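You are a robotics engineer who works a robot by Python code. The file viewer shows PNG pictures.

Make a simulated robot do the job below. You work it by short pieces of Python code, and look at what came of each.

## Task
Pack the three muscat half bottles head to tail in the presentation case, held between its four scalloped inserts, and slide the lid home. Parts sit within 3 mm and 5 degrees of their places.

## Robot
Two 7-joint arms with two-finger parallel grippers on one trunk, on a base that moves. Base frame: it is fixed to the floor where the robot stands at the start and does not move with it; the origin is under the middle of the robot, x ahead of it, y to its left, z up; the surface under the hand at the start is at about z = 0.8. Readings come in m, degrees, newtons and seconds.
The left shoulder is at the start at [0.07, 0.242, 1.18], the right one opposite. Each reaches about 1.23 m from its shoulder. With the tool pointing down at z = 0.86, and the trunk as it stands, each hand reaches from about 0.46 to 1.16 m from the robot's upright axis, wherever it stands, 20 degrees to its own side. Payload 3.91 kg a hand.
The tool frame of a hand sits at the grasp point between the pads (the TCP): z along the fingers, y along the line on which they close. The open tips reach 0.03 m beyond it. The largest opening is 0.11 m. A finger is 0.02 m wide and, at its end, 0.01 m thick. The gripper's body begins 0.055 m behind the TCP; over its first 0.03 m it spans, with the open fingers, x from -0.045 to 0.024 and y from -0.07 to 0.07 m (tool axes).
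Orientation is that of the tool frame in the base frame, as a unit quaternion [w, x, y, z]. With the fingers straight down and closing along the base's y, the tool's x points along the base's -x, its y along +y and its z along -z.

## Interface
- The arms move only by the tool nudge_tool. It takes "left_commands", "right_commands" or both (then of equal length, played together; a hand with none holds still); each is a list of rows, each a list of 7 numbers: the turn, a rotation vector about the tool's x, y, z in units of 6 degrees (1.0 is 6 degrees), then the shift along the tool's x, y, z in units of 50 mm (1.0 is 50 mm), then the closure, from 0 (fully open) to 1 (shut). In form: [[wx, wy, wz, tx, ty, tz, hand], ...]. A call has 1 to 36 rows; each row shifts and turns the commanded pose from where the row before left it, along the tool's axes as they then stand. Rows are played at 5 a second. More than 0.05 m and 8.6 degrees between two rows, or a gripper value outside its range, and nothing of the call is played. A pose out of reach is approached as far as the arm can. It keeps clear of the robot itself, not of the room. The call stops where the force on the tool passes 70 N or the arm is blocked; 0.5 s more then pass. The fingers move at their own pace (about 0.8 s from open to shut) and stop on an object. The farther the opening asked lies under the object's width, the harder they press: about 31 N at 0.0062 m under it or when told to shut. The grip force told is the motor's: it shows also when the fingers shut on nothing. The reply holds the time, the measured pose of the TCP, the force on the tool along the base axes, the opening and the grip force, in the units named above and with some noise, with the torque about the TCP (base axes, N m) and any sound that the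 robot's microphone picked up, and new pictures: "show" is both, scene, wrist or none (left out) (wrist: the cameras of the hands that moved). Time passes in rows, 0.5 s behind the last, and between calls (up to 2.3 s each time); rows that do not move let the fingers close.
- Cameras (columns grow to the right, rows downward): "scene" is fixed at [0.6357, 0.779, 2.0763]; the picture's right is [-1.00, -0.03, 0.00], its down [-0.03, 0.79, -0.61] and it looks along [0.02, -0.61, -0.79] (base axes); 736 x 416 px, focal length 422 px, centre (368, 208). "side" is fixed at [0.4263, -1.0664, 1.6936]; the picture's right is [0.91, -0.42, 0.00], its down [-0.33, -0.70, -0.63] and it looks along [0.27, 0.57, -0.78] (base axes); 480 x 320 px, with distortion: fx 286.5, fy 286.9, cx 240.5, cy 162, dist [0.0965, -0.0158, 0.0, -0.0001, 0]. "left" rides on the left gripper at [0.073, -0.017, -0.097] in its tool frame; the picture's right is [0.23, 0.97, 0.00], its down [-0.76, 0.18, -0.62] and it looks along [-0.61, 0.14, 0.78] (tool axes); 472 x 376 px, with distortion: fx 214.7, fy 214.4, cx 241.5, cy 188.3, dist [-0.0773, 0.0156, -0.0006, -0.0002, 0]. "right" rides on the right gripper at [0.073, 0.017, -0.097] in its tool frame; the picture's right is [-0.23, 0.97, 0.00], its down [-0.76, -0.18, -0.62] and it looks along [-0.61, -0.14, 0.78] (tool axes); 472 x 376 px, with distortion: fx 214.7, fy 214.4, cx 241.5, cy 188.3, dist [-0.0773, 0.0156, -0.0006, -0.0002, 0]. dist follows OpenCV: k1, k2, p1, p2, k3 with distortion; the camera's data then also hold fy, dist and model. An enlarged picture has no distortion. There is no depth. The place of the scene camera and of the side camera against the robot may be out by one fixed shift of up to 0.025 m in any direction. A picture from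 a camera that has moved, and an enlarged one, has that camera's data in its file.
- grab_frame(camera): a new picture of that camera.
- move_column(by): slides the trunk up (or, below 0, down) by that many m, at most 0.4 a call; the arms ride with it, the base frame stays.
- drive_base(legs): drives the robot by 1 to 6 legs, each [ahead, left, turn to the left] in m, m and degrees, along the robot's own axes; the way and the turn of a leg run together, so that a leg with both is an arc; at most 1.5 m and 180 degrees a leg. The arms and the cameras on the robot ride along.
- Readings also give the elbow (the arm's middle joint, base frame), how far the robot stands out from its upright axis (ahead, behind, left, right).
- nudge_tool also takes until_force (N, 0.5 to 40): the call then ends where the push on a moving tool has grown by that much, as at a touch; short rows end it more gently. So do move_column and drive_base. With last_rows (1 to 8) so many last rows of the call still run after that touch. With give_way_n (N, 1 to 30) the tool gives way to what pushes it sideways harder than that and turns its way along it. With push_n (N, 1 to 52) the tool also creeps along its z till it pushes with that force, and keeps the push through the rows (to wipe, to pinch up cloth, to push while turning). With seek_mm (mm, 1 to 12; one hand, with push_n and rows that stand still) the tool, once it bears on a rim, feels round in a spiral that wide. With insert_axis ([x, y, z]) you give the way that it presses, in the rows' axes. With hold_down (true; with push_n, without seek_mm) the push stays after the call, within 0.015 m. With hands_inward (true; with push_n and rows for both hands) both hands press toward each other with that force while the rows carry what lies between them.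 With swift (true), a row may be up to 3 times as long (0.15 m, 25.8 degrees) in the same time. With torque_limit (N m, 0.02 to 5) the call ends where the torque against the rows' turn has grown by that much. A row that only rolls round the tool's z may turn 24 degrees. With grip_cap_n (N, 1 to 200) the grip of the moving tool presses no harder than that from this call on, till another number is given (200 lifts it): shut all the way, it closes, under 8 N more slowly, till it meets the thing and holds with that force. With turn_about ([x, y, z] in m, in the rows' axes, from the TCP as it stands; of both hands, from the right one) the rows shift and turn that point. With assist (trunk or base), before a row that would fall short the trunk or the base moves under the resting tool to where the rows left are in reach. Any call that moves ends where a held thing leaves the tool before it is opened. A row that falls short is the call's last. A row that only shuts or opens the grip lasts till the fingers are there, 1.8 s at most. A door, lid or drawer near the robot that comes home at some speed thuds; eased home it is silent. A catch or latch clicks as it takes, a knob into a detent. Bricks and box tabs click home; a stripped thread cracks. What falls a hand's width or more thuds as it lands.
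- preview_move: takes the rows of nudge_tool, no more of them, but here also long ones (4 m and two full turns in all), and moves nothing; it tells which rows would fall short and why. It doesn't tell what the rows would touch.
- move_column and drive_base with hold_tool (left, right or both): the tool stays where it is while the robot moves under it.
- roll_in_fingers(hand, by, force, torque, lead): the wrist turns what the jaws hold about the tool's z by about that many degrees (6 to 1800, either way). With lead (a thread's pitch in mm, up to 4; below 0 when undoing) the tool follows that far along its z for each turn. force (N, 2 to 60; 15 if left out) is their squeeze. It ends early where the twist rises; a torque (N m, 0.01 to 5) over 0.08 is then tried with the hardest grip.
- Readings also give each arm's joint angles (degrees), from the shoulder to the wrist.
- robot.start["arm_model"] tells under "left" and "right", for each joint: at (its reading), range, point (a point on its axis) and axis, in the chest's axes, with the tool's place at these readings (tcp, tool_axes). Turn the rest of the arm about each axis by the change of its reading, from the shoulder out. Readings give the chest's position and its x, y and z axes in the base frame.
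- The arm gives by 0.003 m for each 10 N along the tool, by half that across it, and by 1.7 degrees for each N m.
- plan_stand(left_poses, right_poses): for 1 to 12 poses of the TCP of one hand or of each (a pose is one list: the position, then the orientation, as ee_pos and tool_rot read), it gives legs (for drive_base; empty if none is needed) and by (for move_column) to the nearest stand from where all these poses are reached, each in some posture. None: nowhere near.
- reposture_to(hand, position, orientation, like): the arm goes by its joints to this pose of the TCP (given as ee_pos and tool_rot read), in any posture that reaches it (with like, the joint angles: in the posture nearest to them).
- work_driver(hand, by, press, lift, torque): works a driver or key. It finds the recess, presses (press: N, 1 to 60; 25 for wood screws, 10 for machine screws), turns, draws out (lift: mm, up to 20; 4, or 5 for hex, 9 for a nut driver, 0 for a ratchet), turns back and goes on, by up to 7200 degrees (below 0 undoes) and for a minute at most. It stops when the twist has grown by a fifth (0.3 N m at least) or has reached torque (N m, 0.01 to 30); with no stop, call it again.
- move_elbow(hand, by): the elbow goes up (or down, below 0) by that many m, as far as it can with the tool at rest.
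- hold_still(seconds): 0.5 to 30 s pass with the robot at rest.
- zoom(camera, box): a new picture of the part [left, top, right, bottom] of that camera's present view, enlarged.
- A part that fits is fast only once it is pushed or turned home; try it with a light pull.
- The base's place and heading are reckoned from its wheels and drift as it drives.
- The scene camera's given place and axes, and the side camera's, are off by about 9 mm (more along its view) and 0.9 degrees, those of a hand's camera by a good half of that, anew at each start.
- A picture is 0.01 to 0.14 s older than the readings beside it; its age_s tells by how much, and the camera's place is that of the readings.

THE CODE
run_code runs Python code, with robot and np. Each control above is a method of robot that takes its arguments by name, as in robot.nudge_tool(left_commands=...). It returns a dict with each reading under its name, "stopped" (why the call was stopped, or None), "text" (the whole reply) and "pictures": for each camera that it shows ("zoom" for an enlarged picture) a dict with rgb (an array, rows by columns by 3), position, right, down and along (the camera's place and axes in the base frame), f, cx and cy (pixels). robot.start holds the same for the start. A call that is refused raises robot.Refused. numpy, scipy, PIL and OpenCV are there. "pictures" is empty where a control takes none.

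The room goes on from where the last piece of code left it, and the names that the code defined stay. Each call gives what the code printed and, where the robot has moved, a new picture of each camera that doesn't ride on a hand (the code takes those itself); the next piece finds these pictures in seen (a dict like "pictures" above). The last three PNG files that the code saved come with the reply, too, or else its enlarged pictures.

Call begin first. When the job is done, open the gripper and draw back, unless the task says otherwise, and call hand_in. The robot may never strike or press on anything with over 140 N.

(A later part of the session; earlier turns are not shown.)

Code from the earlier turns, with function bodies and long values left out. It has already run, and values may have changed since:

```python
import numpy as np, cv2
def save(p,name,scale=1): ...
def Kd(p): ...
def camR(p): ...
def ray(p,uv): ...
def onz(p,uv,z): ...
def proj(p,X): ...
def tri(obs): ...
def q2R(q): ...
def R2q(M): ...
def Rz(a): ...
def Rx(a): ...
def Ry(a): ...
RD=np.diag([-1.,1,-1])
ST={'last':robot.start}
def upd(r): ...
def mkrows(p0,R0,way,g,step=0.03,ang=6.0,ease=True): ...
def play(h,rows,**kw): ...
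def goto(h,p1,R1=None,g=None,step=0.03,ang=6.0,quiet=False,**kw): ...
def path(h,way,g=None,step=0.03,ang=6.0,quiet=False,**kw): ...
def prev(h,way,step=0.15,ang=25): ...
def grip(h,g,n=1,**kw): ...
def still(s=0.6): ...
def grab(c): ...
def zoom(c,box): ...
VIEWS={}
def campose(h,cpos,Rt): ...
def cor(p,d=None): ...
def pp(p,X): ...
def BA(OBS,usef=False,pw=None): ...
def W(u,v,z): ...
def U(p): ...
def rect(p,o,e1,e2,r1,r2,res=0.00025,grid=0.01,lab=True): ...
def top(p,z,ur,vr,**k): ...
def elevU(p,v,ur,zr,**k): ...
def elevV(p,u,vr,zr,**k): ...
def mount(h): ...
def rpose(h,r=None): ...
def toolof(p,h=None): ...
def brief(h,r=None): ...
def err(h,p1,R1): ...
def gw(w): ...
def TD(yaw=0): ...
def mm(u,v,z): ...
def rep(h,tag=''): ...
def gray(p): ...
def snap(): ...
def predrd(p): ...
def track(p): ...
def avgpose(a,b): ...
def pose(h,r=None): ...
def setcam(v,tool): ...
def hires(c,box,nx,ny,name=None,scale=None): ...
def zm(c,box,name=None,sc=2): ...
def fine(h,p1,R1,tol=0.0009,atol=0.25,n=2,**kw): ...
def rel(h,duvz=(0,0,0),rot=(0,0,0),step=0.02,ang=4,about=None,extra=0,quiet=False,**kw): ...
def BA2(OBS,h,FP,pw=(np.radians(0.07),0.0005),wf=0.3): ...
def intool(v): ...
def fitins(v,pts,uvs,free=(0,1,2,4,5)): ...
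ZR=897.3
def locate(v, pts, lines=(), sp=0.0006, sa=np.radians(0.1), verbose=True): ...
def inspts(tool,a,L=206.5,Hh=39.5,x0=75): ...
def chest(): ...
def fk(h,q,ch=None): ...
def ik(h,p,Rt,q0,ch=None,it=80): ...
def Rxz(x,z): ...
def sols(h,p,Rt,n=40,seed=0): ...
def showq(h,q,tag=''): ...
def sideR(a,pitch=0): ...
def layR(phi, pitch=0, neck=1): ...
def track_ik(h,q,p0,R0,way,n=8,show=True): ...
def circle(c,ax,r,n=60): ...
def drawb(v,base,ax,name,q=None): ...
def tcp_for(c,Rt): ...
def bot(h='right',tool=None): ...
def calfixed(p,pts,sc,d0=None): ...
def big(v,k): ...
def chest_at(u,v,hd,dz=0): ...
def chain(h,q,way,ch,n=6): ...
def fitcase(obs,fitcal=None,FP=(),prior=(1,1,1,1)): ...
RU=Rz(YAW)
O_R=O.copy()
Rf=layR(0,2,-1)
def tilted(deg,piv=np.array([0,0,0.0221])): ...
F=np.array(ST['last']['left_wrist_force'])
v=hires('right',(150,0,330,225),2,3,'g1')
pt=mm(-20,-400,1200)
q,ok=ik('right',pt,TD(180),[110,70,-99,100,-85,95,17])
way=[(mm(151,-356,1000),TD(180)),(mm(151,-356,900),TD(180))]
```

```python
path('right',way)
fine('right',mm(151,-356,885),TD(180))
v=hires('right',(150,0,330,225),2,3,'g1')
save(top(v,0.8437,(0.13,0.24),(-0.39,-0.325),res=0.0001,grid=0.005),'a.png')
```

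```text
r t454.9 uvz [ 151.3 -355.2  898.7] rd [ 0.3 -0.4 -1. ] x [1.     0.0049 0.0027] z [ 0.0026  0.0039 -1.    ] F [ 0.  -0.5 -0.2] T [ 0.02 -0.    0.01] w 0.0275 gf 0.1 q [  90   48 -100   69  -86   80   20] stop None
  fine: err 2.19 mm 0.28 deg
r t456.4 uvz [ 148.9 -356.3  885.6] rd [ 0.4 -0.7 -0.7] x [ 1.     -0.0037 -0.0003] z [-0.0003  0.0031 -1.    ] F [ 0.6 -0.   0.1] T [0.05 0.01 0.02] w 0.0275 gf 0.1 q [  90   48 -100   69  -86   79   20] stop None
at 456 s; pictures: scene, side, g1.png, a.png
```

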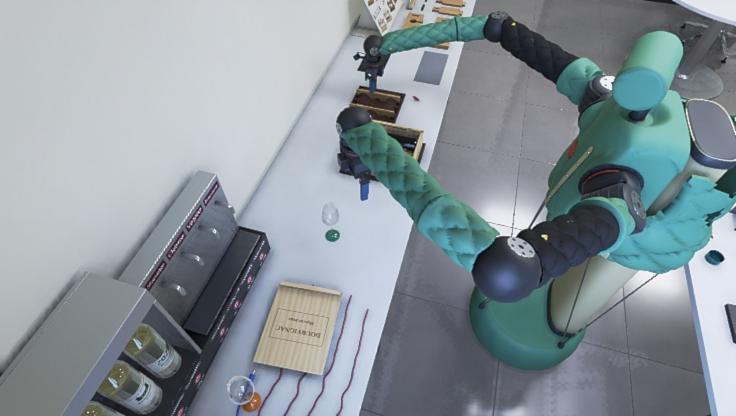

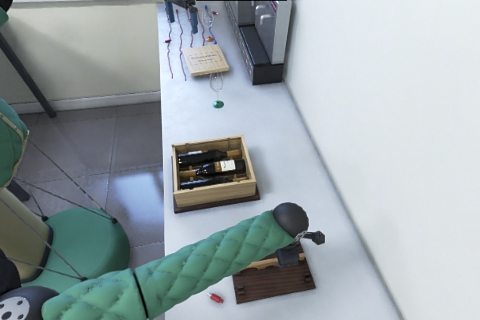

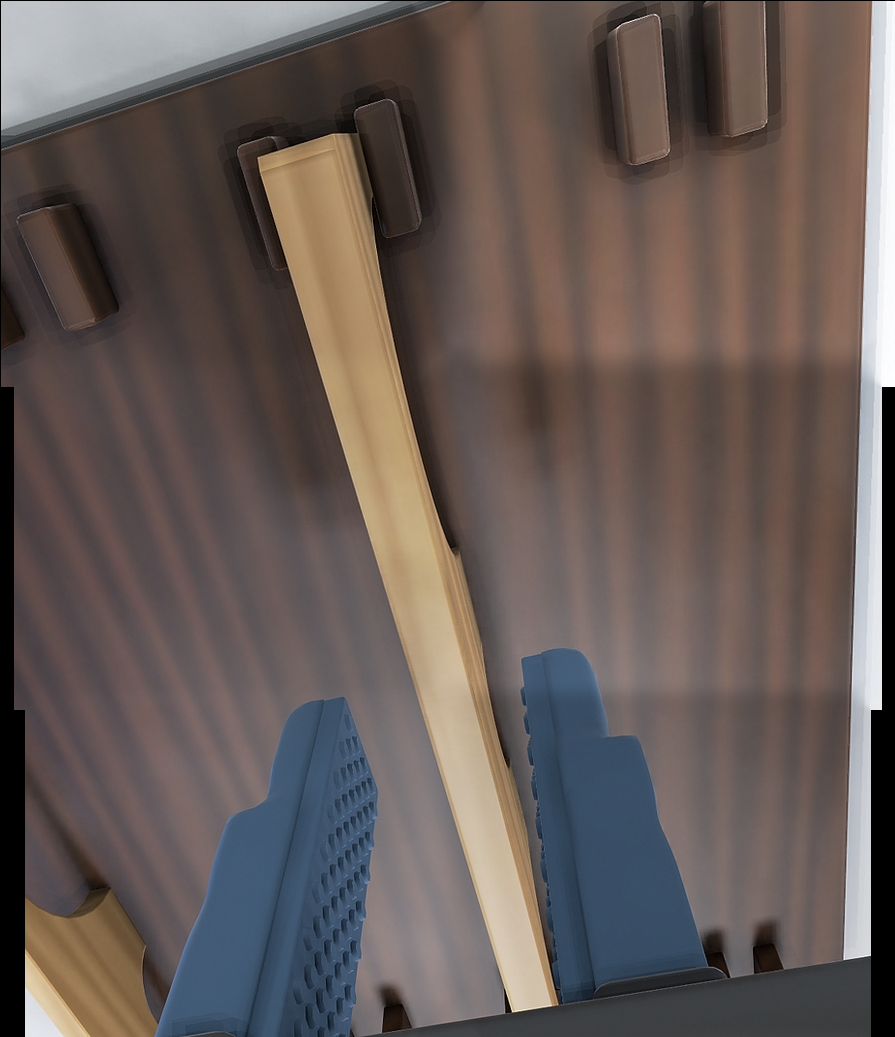

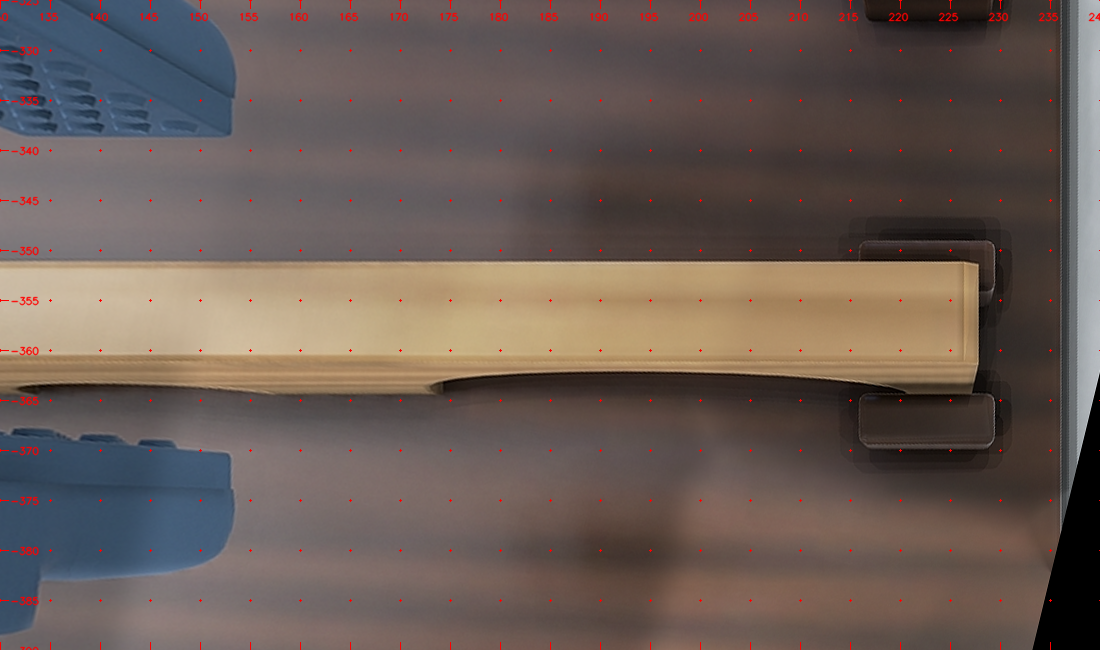

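```python
goto('right',mm(155,-356.1,854),TD(180),step=0.008,until_force=5)
fine('right',mm(155,-356.1,854),TD(180),until_force=5)
bx=(175,10,295,105)
ims=[zm('right',bx)['rgb']]
play('right',[[0,0,0,0,0,0,gw(0.016)]]); grip('right',1.0,n=3)
ims.append(zm('right',bx)['rgb'])
rel('right',(0,0,6),step=0.002,extra=2); rel('right',(0,0,16),step=0.002,extra=2); ims.append(zm('right',bx)['rgb'])
save(np.hstack(ims),'a.png')
```

```text
r t458.4 uvz [ 156.4 -356.6  854.6] rd [ 0.  -0.5  0.3] x [1.     0.0047 0.001 ] z [ 0.001  -0.0045 -1.    ] F [ 0.9 -0.6  0. ] T [ 0.03 -0.01  0.03] w 0.0275 gf 0.1 q [  88   47 -100   67  -87   78   19] stop None
  fine: err 0.97 mm 0.12 deg
r t460.1 uvz [ 155.9 -356.2  854.2] rd [ 0.5 -0.4 -0.8] x [ 1.      0.0014 -0.0015] z [-0.0015 -0.0004 -1.    ] F [0.1 0.3 0.1] T [ 0.02 -0.03  0.02] w 0.0275 gf 0.0 q [  88   47 -100   67  -87   78   19] stop None
r t461.6 uvz [ 156.  -356.5  854.2] rd [ 0.5 -0.3 -0.7] x [ 1.      0.0012 -0.0032] z [-0.0032  0.0008 -1.    ] F [ 0.1  0.1 -0.1] T [-0.05 -0.02 -0.01] w 0.0094 gf 31.1 q [  87   47 -100   67  -87   78   19] stop None
r t462.9 uvz [ 154.7 -355.3  859.7] rd [-0.4 -0.6 -0.3] x [ 1.      0.0006 -0.0051] z [-0.0051  0.0008 -1.    ] F [-0.5  0.5 -0.1] T [ 0.01 -0.02 -0.03] w 0.0094 gf 31.3 q [  88   48 -100   67  -87   78   19] stop None
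r t465.2 uvz [ 155.8 -355.   874.5] rd [ 0.2 -0.5 -0.2] x [ 1.      0.0016 -0.0044] z [-0.0044  0.0017 -1.    ] F [ 0.6 -0.3  0. ] T [-0.03  0.   -0.01] w 0.0094 gf 31.2 q [  89   48 -100   68  -87   79   19] stop None
at 465 s; pictures: scene, side, a.png
```

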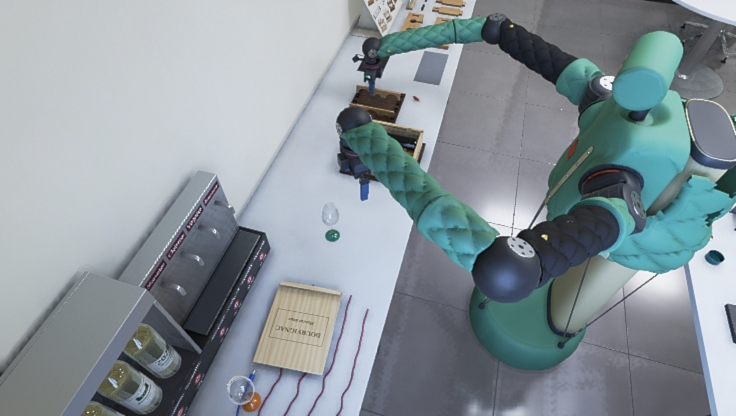

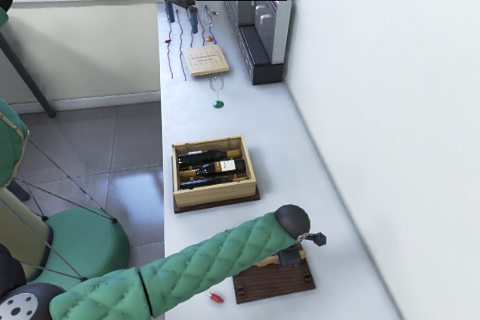

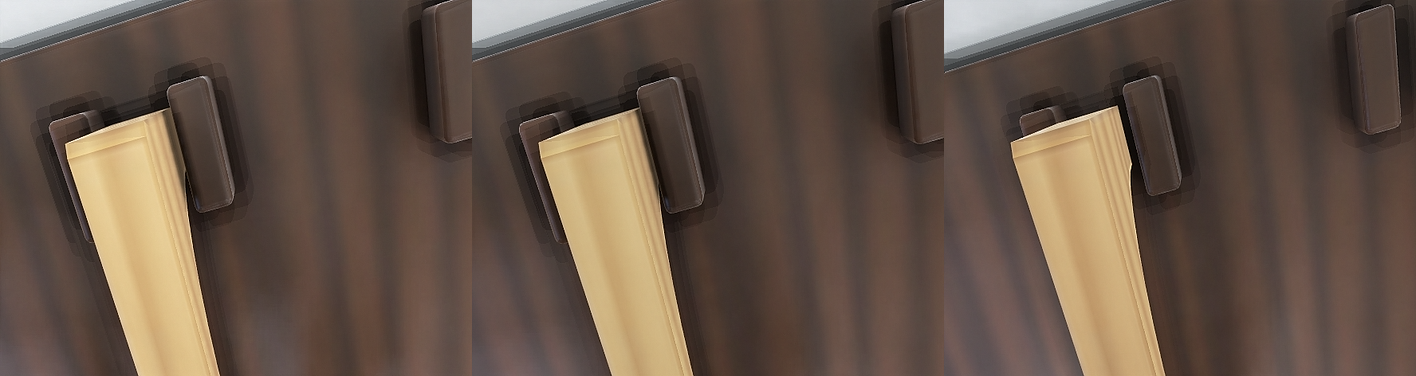

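```python
rel('right',(0,0,110),step=0.02)
way=[(mm(-78.3,31.5,990),TD(-90))]
prev('right',way); path('right',way,step=0.025,ang=5)
fine('right',mm(-78.3,31.5,955),TD(-90))
v=hires('right',(150,0,330,225),2,3,'g4')
```

```text
r t467.0 uvz [ 154.6 -356.8  985.3] rd [ 0.8 -0.7 -0.6] x [ 1.      0.0006 -0.0042] z [-0.0042  0.0017 -1.    ] F [-0.4 -0.2 -0.7] T [-0.01  0.02  0.02] w 0.0094 gf 30.8 q [ 94  49 -98  69 -86  87  20] stop None
4 rows: every row is in reach
r t472.1 uvz [-79.1  32.3 989.8] rd [-0.2  0.  -1.2] x [0.003 1.    0.001] z [ 0.0019  0.001  -1.    ] F [ 0.1 -0.3  0.7] T [-0.04  0.03 -0.01] w 0.0094 gf 30.6 q [ 95  40 -96 112 -88  86 -18] stop None
  fine: err 0.81 mm 0.23 deg
r t473.9 uvz [-77.8  31.3 954.4] rd [ 0.5 -0.3 -0.4] x [0.0037 1.     0.0002] z [-0.0015  0.0002 -1.    ] F [-0.3 -0.6 -0.8] T [0.02 0.04 0.  ] w 0.0094 gf 31.3 q [ 93  40 -97 112 -90  84 -18] stop None
at 474 s; pictures: scene, side, g4.png
```

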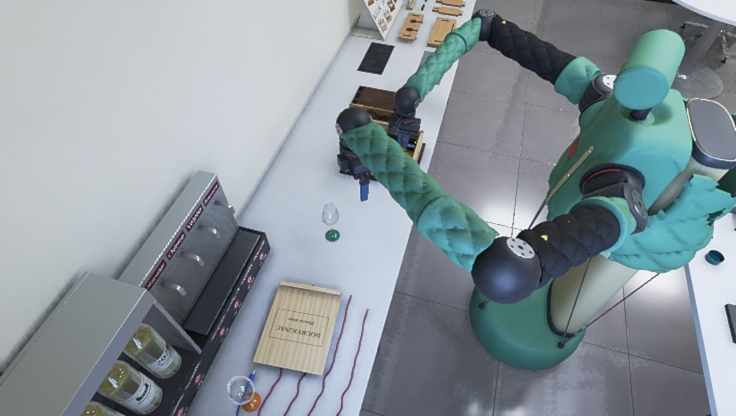

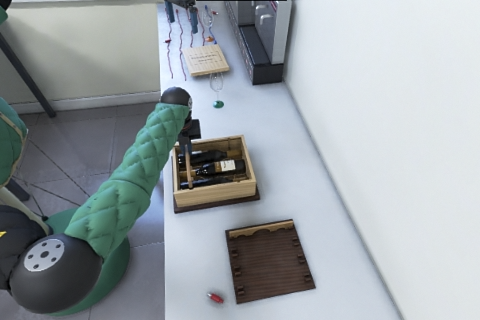

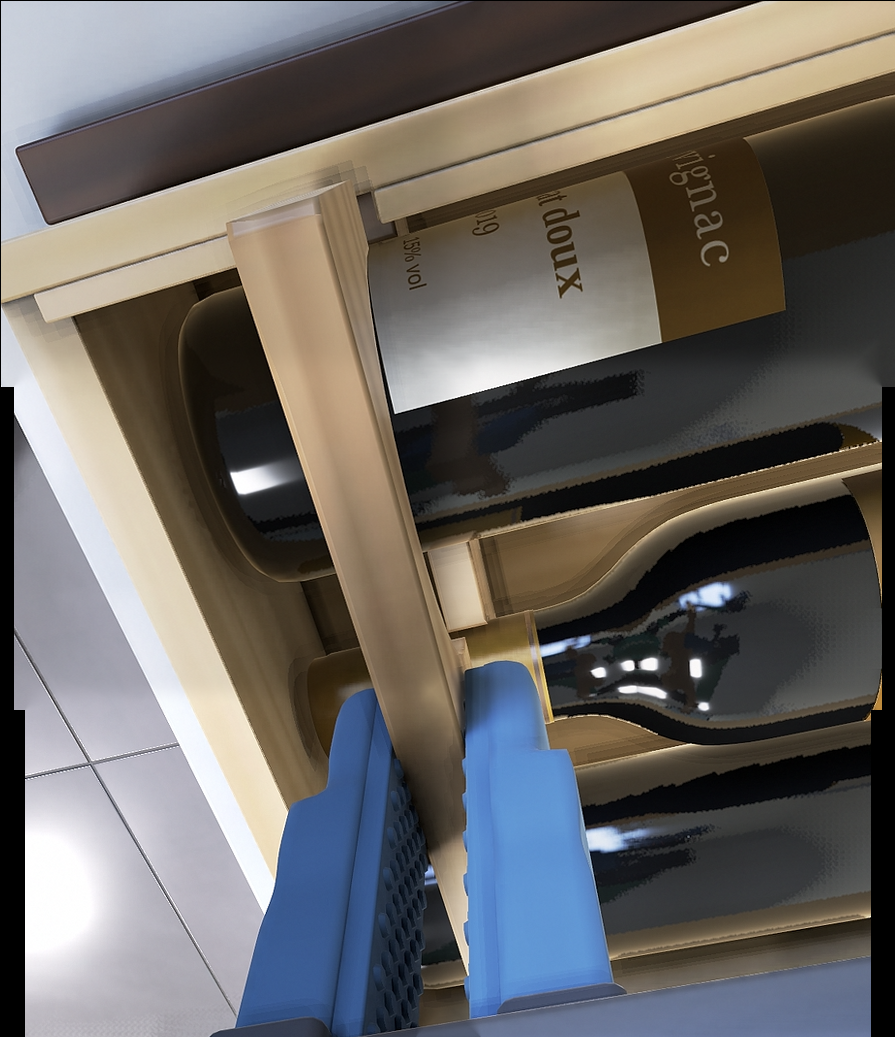

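```python
P2=[(72,-5,1.5),(72,5,1.5),(72,5,39.5),(4.5,5,39.5)]
aI=fitins(VIEWS['g4'],P2,[(227,225),(319,197),(349,181),(466,640)],free=(0,1,2))
q=locate(VIEWS['g4'],[((-71.3,100.3,ZR),(383,222)),((-71.3,104.2,ZR),(374,192)),((-124.6,100.3,ZR),(46,322)),((-124.6,104.2,ZR),(34,294))],
  [((-100,104.2,ZR),(0,104.2,ZR),(894,33)),((-100,100.3,ZR),(0,100.3,ZR),(894,74)),((-100,110.7,ZR),(0,110.7,ZR),(0,243)),((-100,110.7,ZR),(0,110.7,ZR),(768,2)),((-124.7,-100,885.5),(-124.7,0,885.5),(277,840)),((-124.7,-100,885.5),(-124.7,0,885.5),(76,322))])
inspts(q['tool'],aI,x0=72)
save(top(q,ZR/1e3,(-0.14,-0.04),(0.085,0.12),res=0.0001,grid=0.005),'a.png')
```

```text
t mm [ 1.67  0.02 10.02] rot [0. 0. 0.] res [-1.3 -0.1 -0.7 -0.   2.9  0.6 -0.4 -0.6]
shift uvz [-0.58  0.92 -0.11] rot [0.04 0.02 0.15] res [ -0.6   0.4   0.4  -1.9  -0.3  -0.   -1.3  -1.   -0.2   2.6  -1.9  -3.4 -21.4   0.2]
   +x top [-78.32 105.87 944.32]
   +x bot [-78.38 105.91 904.82]
   -x top [ -78.56 -100.63  944.13]
   -x bot [ -78.63 -100.59  904.63]
at 474 s; pictures: a.png
```

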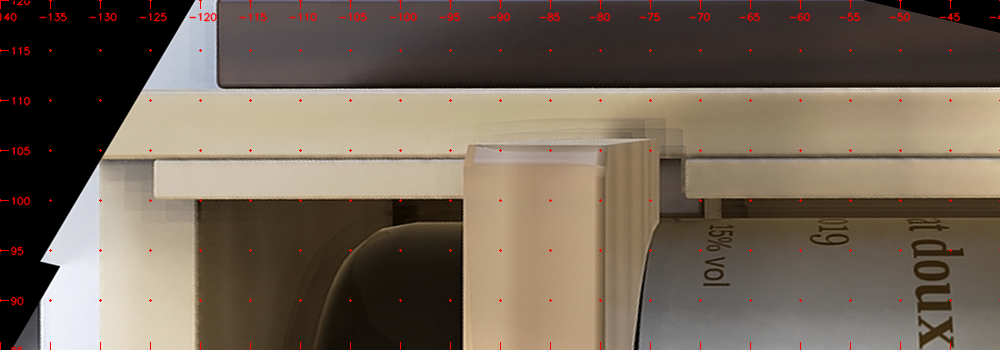

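```python
rel('right',(0,-2.6,-5),step=0.002,until_force=3,extra=2)
bx=(190,15,280,85)
def gapview(name,ur,vr,z=ZR):
    v=zm('right',bx); save(np.hstack([big(v,1.5)['rgb'][:550],top(v,z/1e3,ur,vr,res=0.00005,grid=0.005)[:550]]),name); return v
v=gapview('a.png',(-0.1,-0.06),(0.0875,0.115))
```

```text
r t475.3 uvz [-79.3  28.7 950.3] rd [ 0.7 -0.8 -0.6] x [0.0028 1.     0.0004] z [-0.0003  0.0004 -1.    ] F [-0.4 -0.3 -0.7] T [ 0.03 -0.01 -0.01] w 0.0094 gf 31.4 q [ 93  40 -97 112 -91  84 -18] stop None
at 475 s; pictures: scene, side, a.png
```

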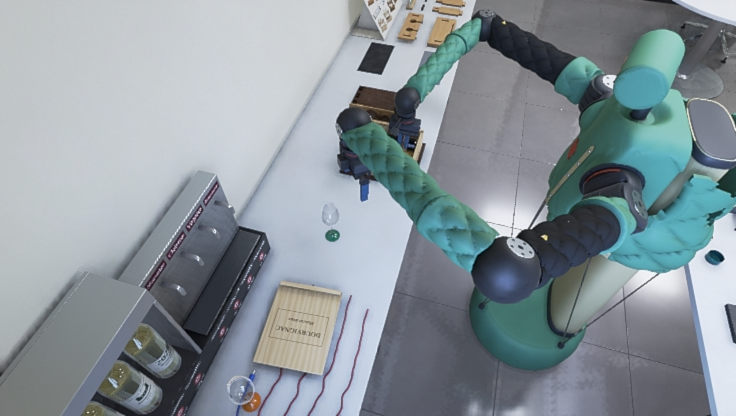

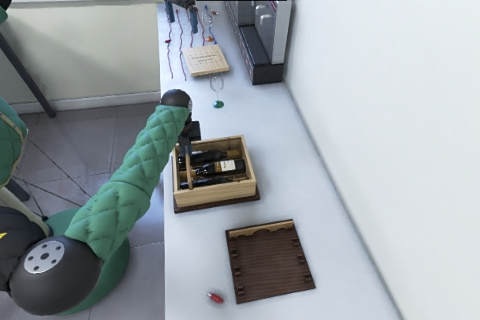

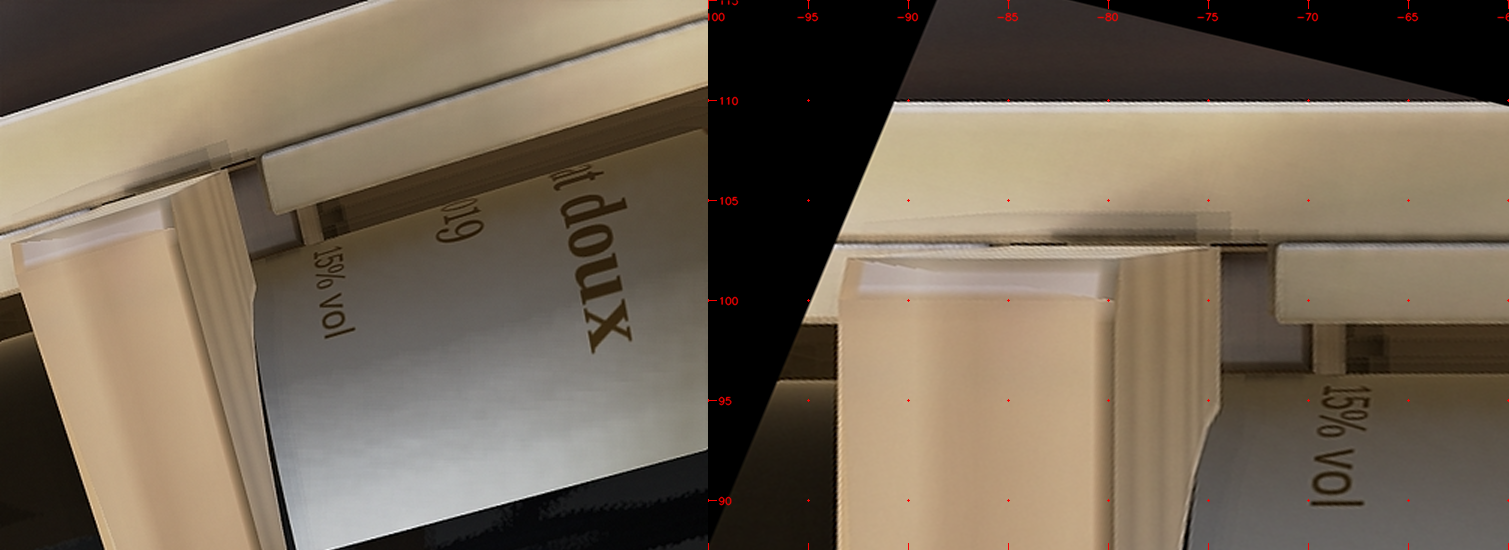

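```python
r=rel('right',(0.3,-0.5,-1),step=0.0005,until_force=3,extra=2)
v=gapview('a.png',(-0.1,-0.06),(0.0875,0.115))
r=rel('right',(0,0,-6),step=0.0008,until_force=3,extra=2)
v=gapview('b.png',(-0.1,-0.06),(0.0875,0.115))
save(zoom('side',(170,150,215,200)),'c.png',2)
```

```text
r t476.7 uvz [-77.6  29.  950.2] rd [ 0.8 -1.1 -0.2] x [ 0.0041  1.     -0.0002] z [-0.0009 -0.0002 -1.    ] F [-0.6  0.4 -0.7] T [ 0.01 -0.01 -0.02] w 0.0094 gf 31.2 q [ 92  40 -97 112 -91  84 -19] stop None
r t479.1 uvz [-78.8  29.1 942.6] rd [ 0.8 -0.5 -1.1] x [0.0038 1.     0.0013] z [-0.0013  0.0013 -1.    ] F [-0.4  0.6 -0.4] T [ 0.    0.02 -0.02] w 0.0094 gf 31.1 q [ 92  40 -98 112 -91  83 -19] stop None
at 479 s; pictures: scene, side, a.png, b.png, c.png
```

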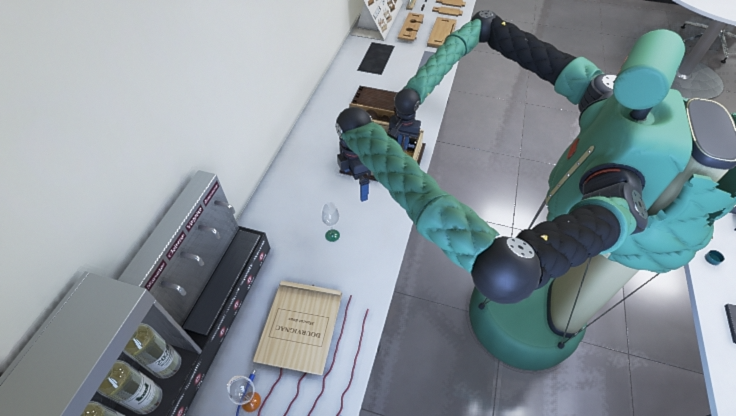

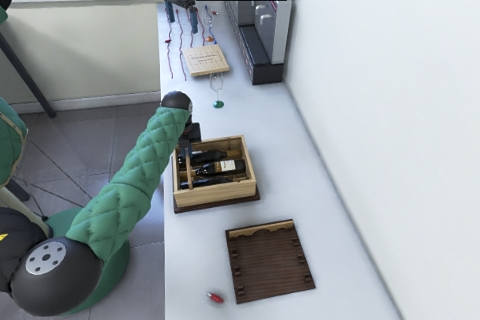

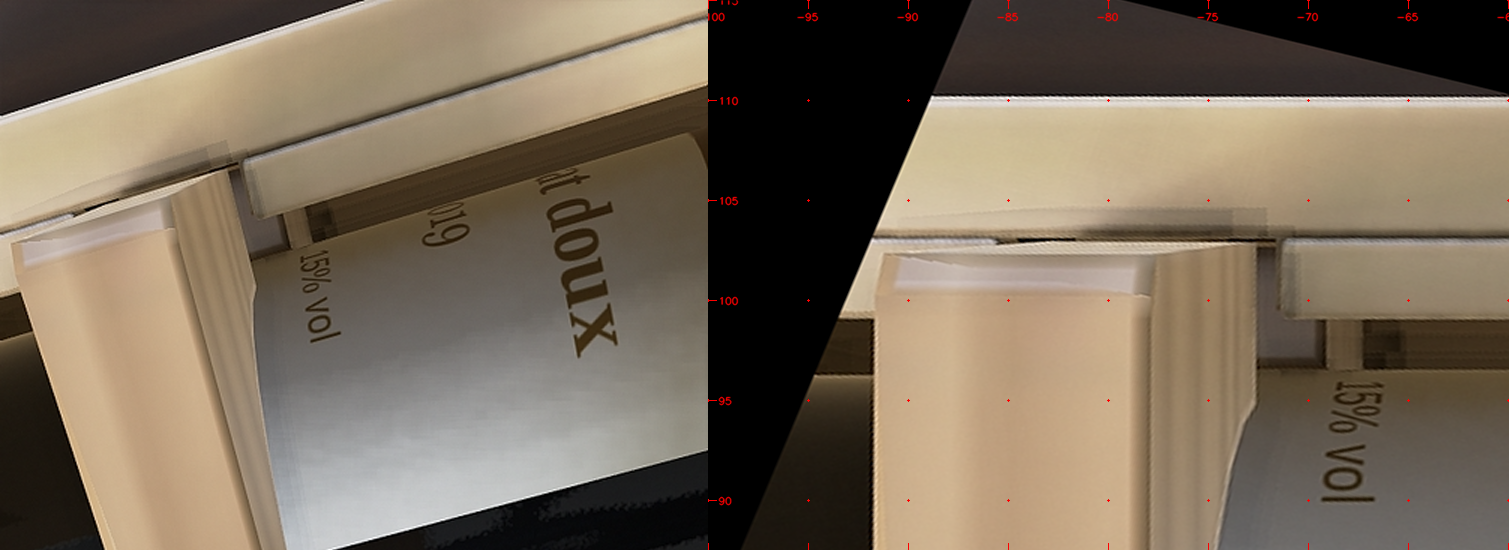

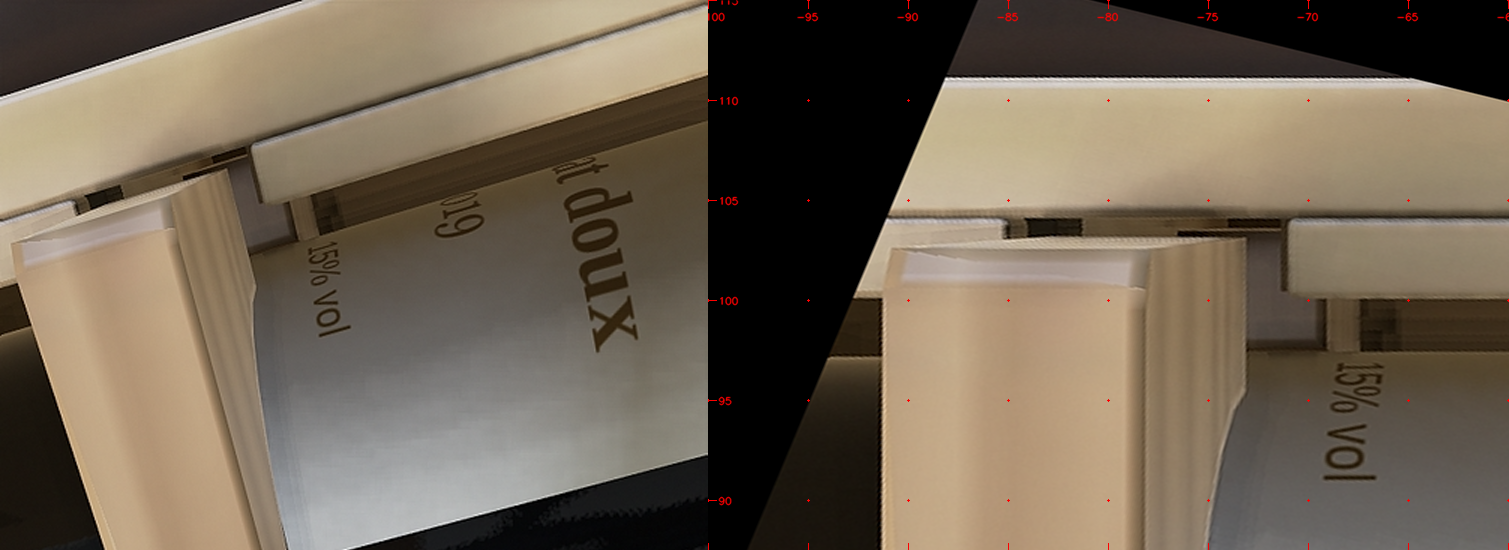

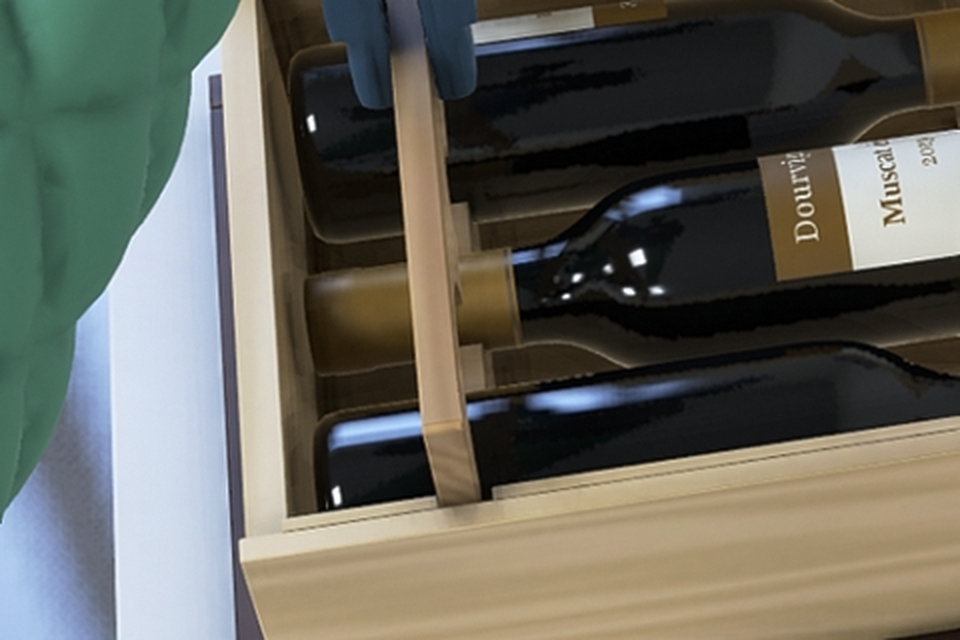

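```python
r=rel('right',(0,0,-16),step=0.0012,until_force=4,extra=2)
if not r['stopped']:
    r=rel('right',(0,0,-22),step=0.002,until_force=4,extra=2)
if not r['stopped']:
    r=rel('right',(0,0,-14),step=0.001,until_force=4,extra=2)
still(1); brief('right')
v=hires('right',(150,0,330,225),2,3,'g5')
save(zoom('side',(170,150,215,200)),'c.png',2)
```

```text
r t482.7 uvz [-77.5  28.2 926.6] rd [ 0.2 -0.4  0.1] x [ 0.0036  1.     -0.0006] z [-0.0014 -0.0006 -1.    ] F [ 0.6  1.8 -0.7] T [ 0.03 -0.01  0.02] w 0.0094 gf 30.6 q [ 91  40 -98 111 -92  83 -19] stop None
STOPPED: stopped in row 3 (right hand): the force on the tool changed by as much as was asked; the commanded pose now lies on the row's line, as far along as the tool got
r t483.8 uvz [-77.7  28.2 927.1] rd [ 0.1  0.3 -0.8] x [0.0009 1.     0.0057] z [ 0.0013  0.0057 -1.    ] F [-0.1  1.1 -1.3] T [0.1  0.01 0.05] w 0.0094 gf 31.7 q [ 91  40 -98 111 -92  82 -19] stop stopped in row 3 (right hand): the force on the tool changed by as much as was asked; the commanded pose now lies on the row's line, as far along as the tool got
r t484.8 uvz [-78.4  28.8 926.5] rd [ 0.2 -0.1  0.2] x [ 0.0008  1.     -0.0061] z [ 0.0022 -0.0061 -1.    ] F [ 1.9 -0.   0. ] T [ 0.05 -0.06  0.03] w 0.0094 gf 31.4 q [ 91  40 -98 112 -93  83 -18] stop None
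at 485 s; pictures: scene, side, g5.png, c.png
```

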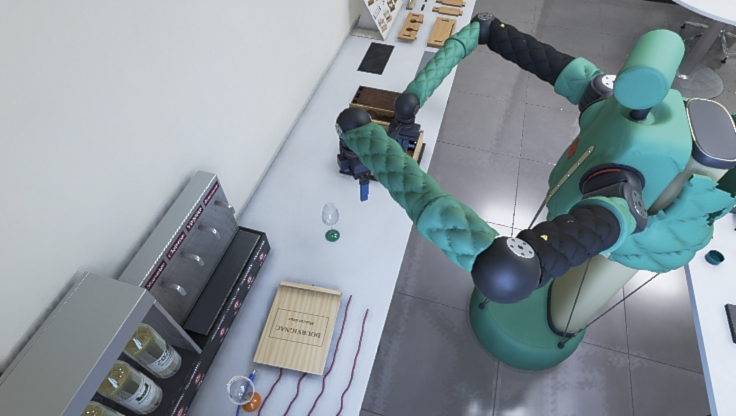

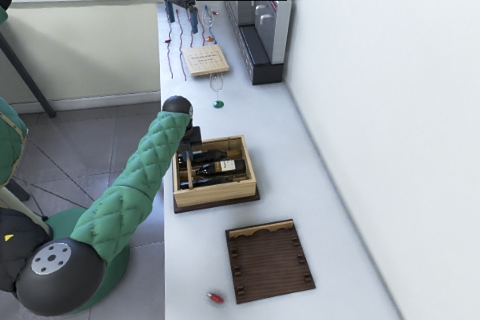

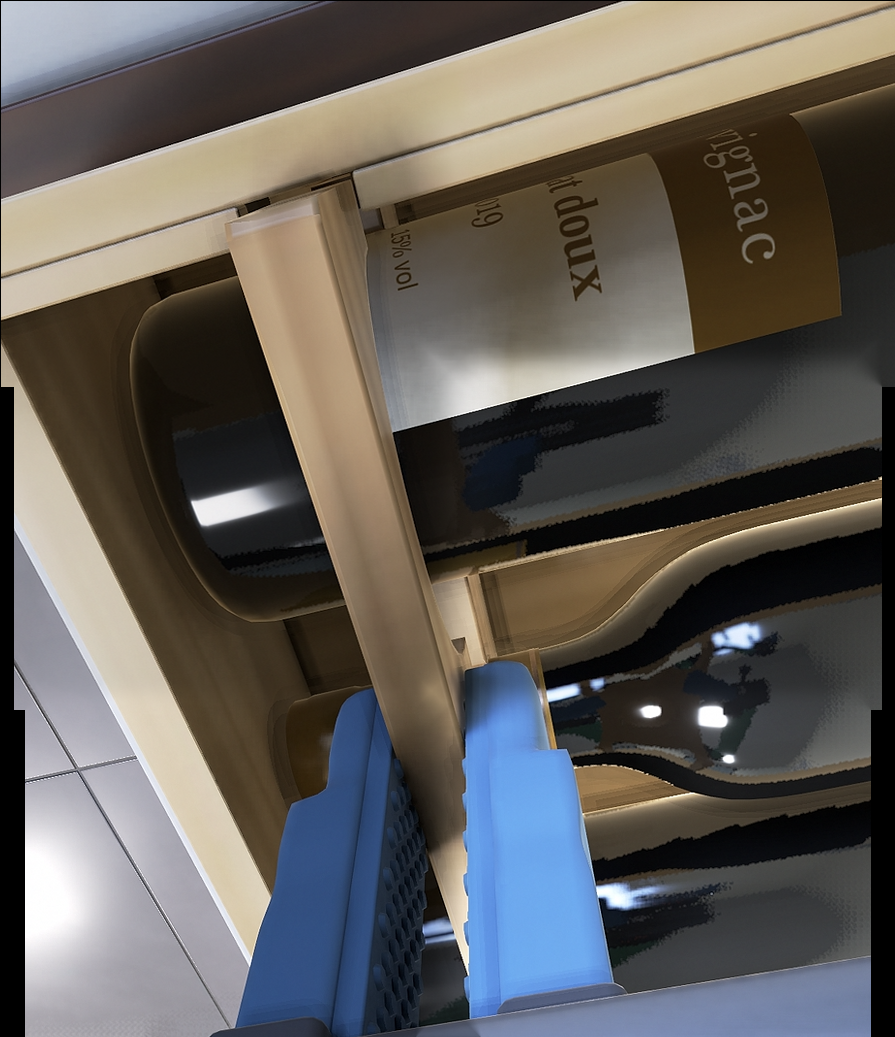

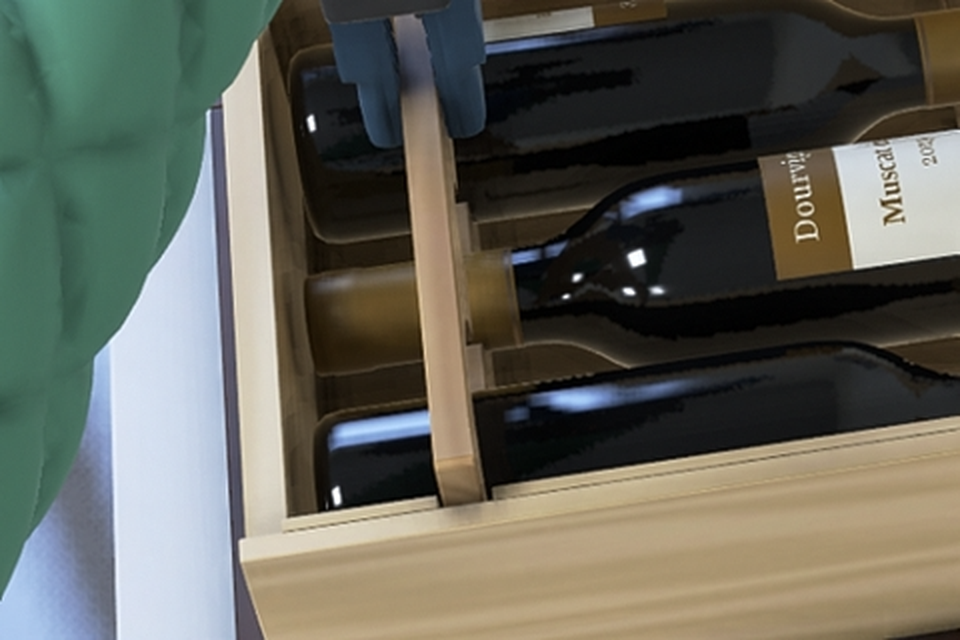

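```python
r=rel('right',(0.2,0.5,0),step=0.0005,extra=3)
for i in range(3):
    r=rel('right',(0,0,-4),step=0.001,until_force=6,extra=3)
    if r['stopped']: break
v=gapview('b.png',(-0.1,-0.06),(0.0875,0.115))
```

```text
r t485.9 uvz [-78.1  29.1 926.4] rd [ 0.1 -1.2 -0.8] x [ 0.0018  1.     -0.0059] z [ 0.0011 -0.0059 -1.    ] F [0.1 0.8 0.1] T [ 0.01 -0.04 -0.01] w 0.0094 gf 31.1 q [ 91  40 -98 111 -93  83 -18] stop None
r t487.7 uvz [-78.3  29.1 922.5] rd [ 0.2 -0.9  0. ] x [ 0.0023  1.     -0.006 ] z [ 0.0016 -0.006  -1.    ] F [-0.5  0.7 -0.5] T [-0.    0.01 -0.05] w 0.0094 gf 31.6 q [ 91  40 -98 111 -93  83 -18] stop None
r t489.5 uvz [-78.3  30.3 919.1] rd [ 0.8 -0.9 -0.5] x [ 0.0014  1.     -0.0062] z [ 0.0016 -0.0062 -1.    ] F [-0.3 -2.1 -0.1] T [ 0.02 -0.01  0.03] w 0.0094 gf 31.1 q [ 90  40 -98 111 -93  82 -18] stop None
r t491.3 uvz [-77.7  29.5 914.5] rd [-0.2  0.1  0.1] x [ 0.001   1.     -0.0059] z [ 0.0009 -0.0059 -1.    ] F [-0.6 -0.7 -0.3] T [0.01 0.03 0.01] w 0.0094 gf 31.2 q [ 90  40 -98 111 -94  82 -18] stop None
at 491 s; pictures: scene, side, b.png
```

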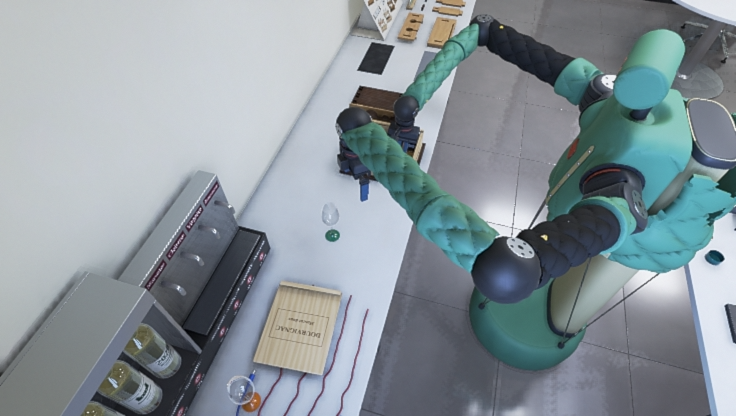

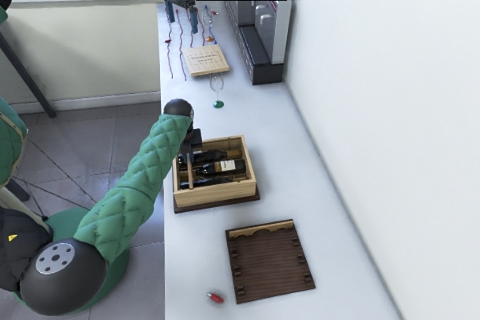

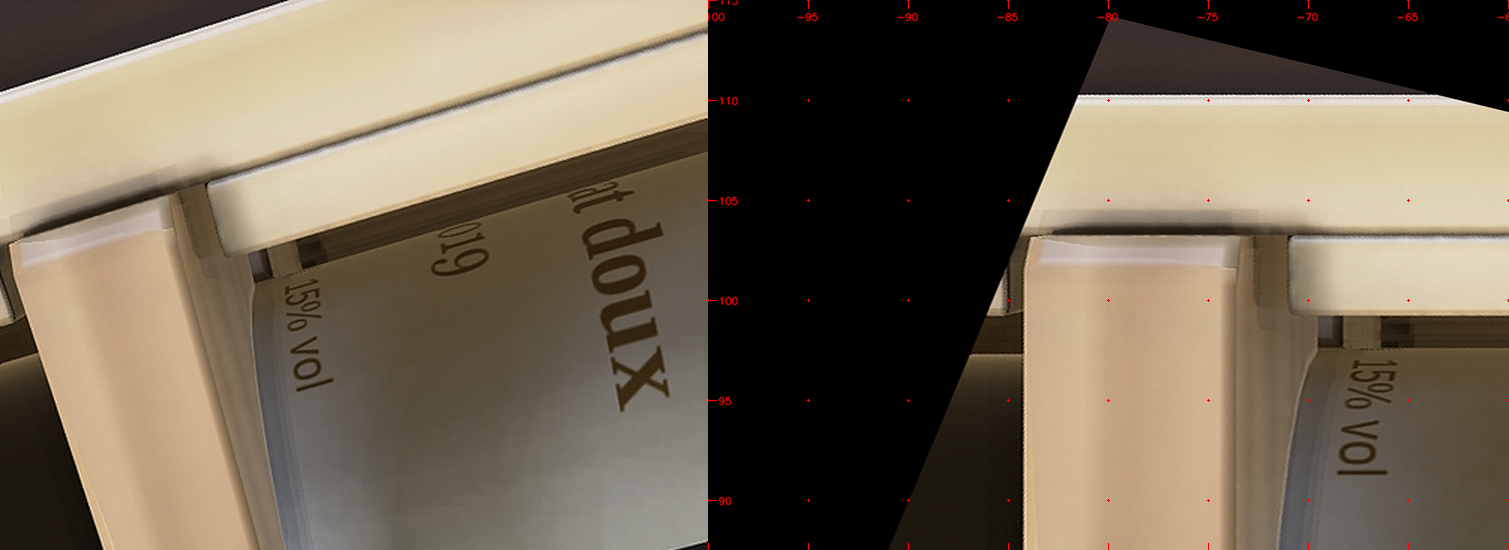

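```python
r=rel('right',(0,-0.25,-12),step=0.001,until_force=6,extra=3)
if not r['stopped']:
    r=rel('right',(0,0,-11),step=0.0008,until_force=6,extra=3)
still(1); brief('right')
v=hires('right',(150,0,330,225),2,3,'g5')
save(zoom('side',(170,150,215,200)),'c.png',2)
```

```text
r t494.9 uvz [-77.8  30.  902.8] rd [ 0.5 -1.2 -0.6] x [ 0.002   1.     -0.0066] z [ 0.0009 -0.0066 -1.    ] F [ 0.1  0.8 -0.2] T [ 0.    0.02 -0.02] w 0.0094 gf 30.7 q [ 90  40 -99 111 -94  82 -18] stop None
STOPPED: stopped in row 13 (right hand): the force on the tool changed by as much as was asked; the commanded pose now lies on the row's line, as far along as the tool got
r t498.1 uvz [-78.5  29.3 895.9] rd [0.4 0.4 0.5] x [-0.0004  1.     -0.0025] z [ 0.0006 -0.0025 -1.    ] F [-1.8  0.9  0.8] T [0.08 0.02 0.03] w 0.0094 gf 31.0 q [ 89  40 -99 111 -95  81 -19] stop stopped in row 13 (right hand): the force on the tool changed by as much as was asked; the commanded pose now lies on the row's line, as far along as the tool got
r t499.1 uvz [-78.5  29.2 895.9] rd [0.4 0.4 0.5] x [-0.0003  1.     -0.0025] z [ 0.0006 -0.0025 -1.    ] F [-2.   1.4  1.5] T [0.08 0.05 0.06] w 0.0094 gf 30.7 q [ 89  40 -99 111 -95  81 -19] stop None
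at 499 s; pictures: scene, side, g5.png, c.png
```

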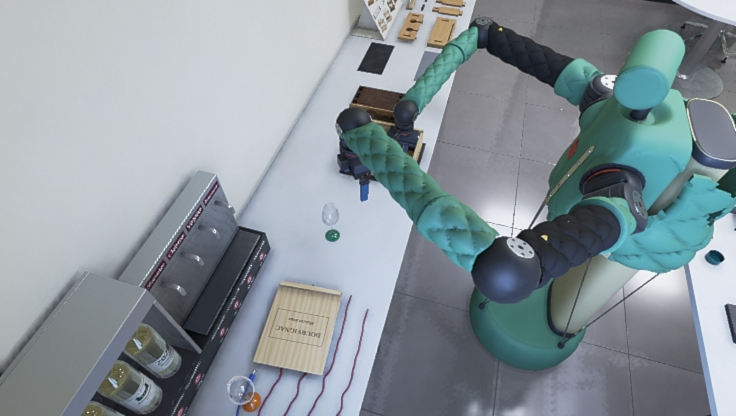

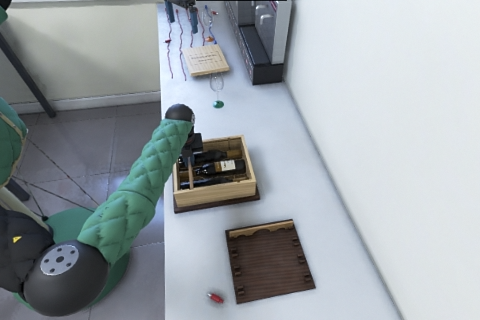

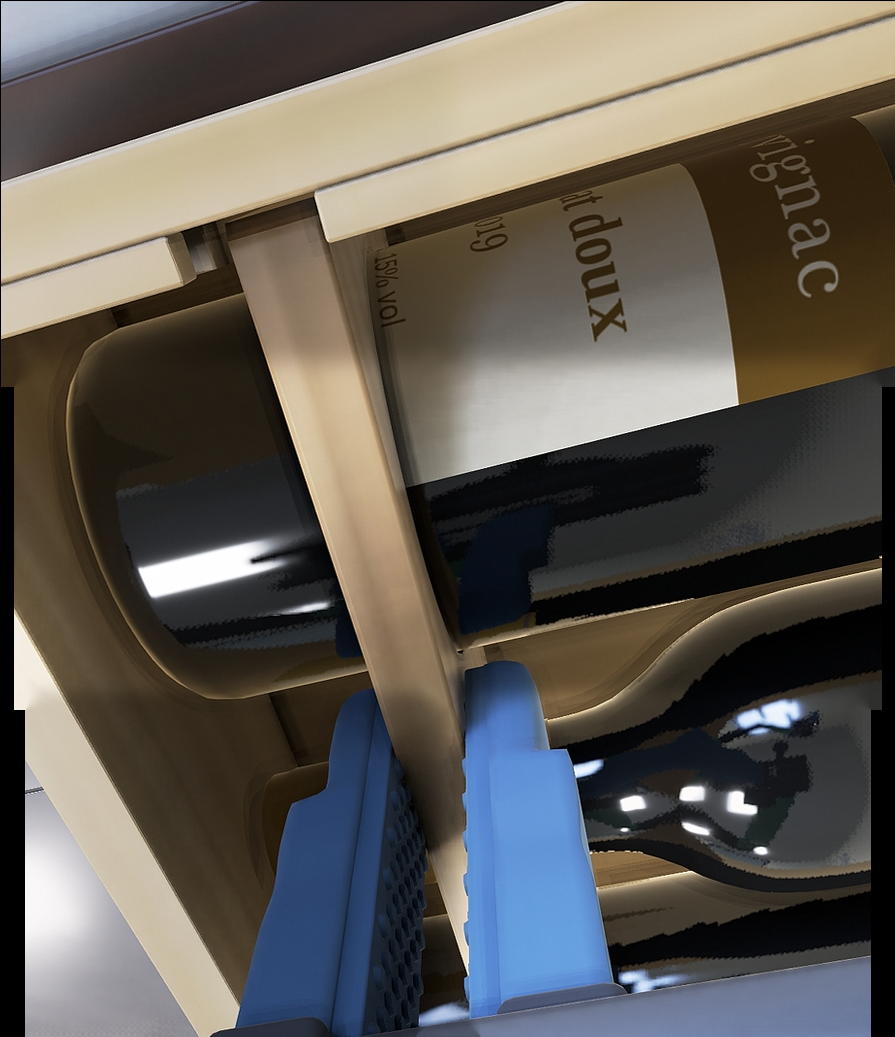

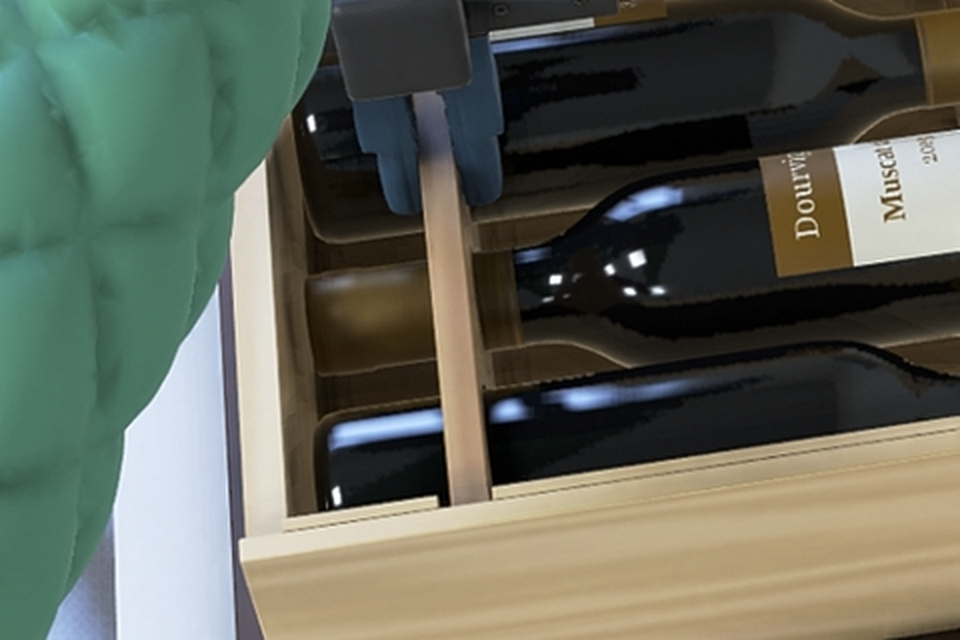

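```python
grip('right',gw(0.024),n=2)
rel('right',(0,0,30),step=0.008)
way=[(mm(-78,29,1000),TD(-90)),(mm(164,-248.2,990),TD(180)),(mm(164,-248.2,910),TD(180))]
prev('right',way); path('right',way)
fine('right',mm(164,-248.2,885),TD(180))
v=hires('right',(150,0,330,225),2,3,'g1')
save(top(v,0.8437,(0.13,0.24),(-0.275,-0.225),res=0.0001,grid=0.005),'a.png')
```

```text
r t499.9 uvz [-77.5  28.9 896. ] rd [ 0.4 -0.7  0.1] x [-0.0004  1.     -0.0042] z [-0.0008 -0.0042 -1.    ] F [-0.2  0.4 -0.7] T [-0.04  0.02 -0.02] w 0.0243 gf 0.1 q [ 89  40 -99 111 -95  81 -19] stop None
r t501.1 uvz [-79.3  28.  926.1] rd [ 0.3 -0.9 -0.8] x [-0.0001  1.     -0.0052] z [-0.0002 -0.0052 -1.    ] F [-0.5  0.2  1.2] T [ 0.03  0.02 -0.03] w 0.0243 gf 0.0 q [ 90  40 -98 111 -93  83 -19] stop None
6 rows: every row is in reach
r t507.1 uvz [ 164.8 -247.6  907.2] rd [-0.2 -0.9 -0.8] x [ 1.     -0.0011  0.0006] z [ 0.0006  0.0099 -1.    ] F [-0.6  0.  -0.2] T [-0.01  0.01  0.  ] w 0.0243 gf 0.1 q [ 89  43 -97  72 -88  82  28] stop None
  fine: err 0.73 mm 0.21 deg
r t508.6 uvz [ 163.7 -248.6  885.5] rd [-0.1  0.5 -0.2] x [ 1.     -0.0017  0.0032] z [ 0.0032  0.0004 -1.    ] F [-1.6 -0.2 -1.2] T [-0.    0.01 -0.01] w 0.0243 gf 0.0 q [ 88  43 -97  71 -89  81  29] stop None
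at 509 s; pictures: scene, side, g1.png, a.png
```

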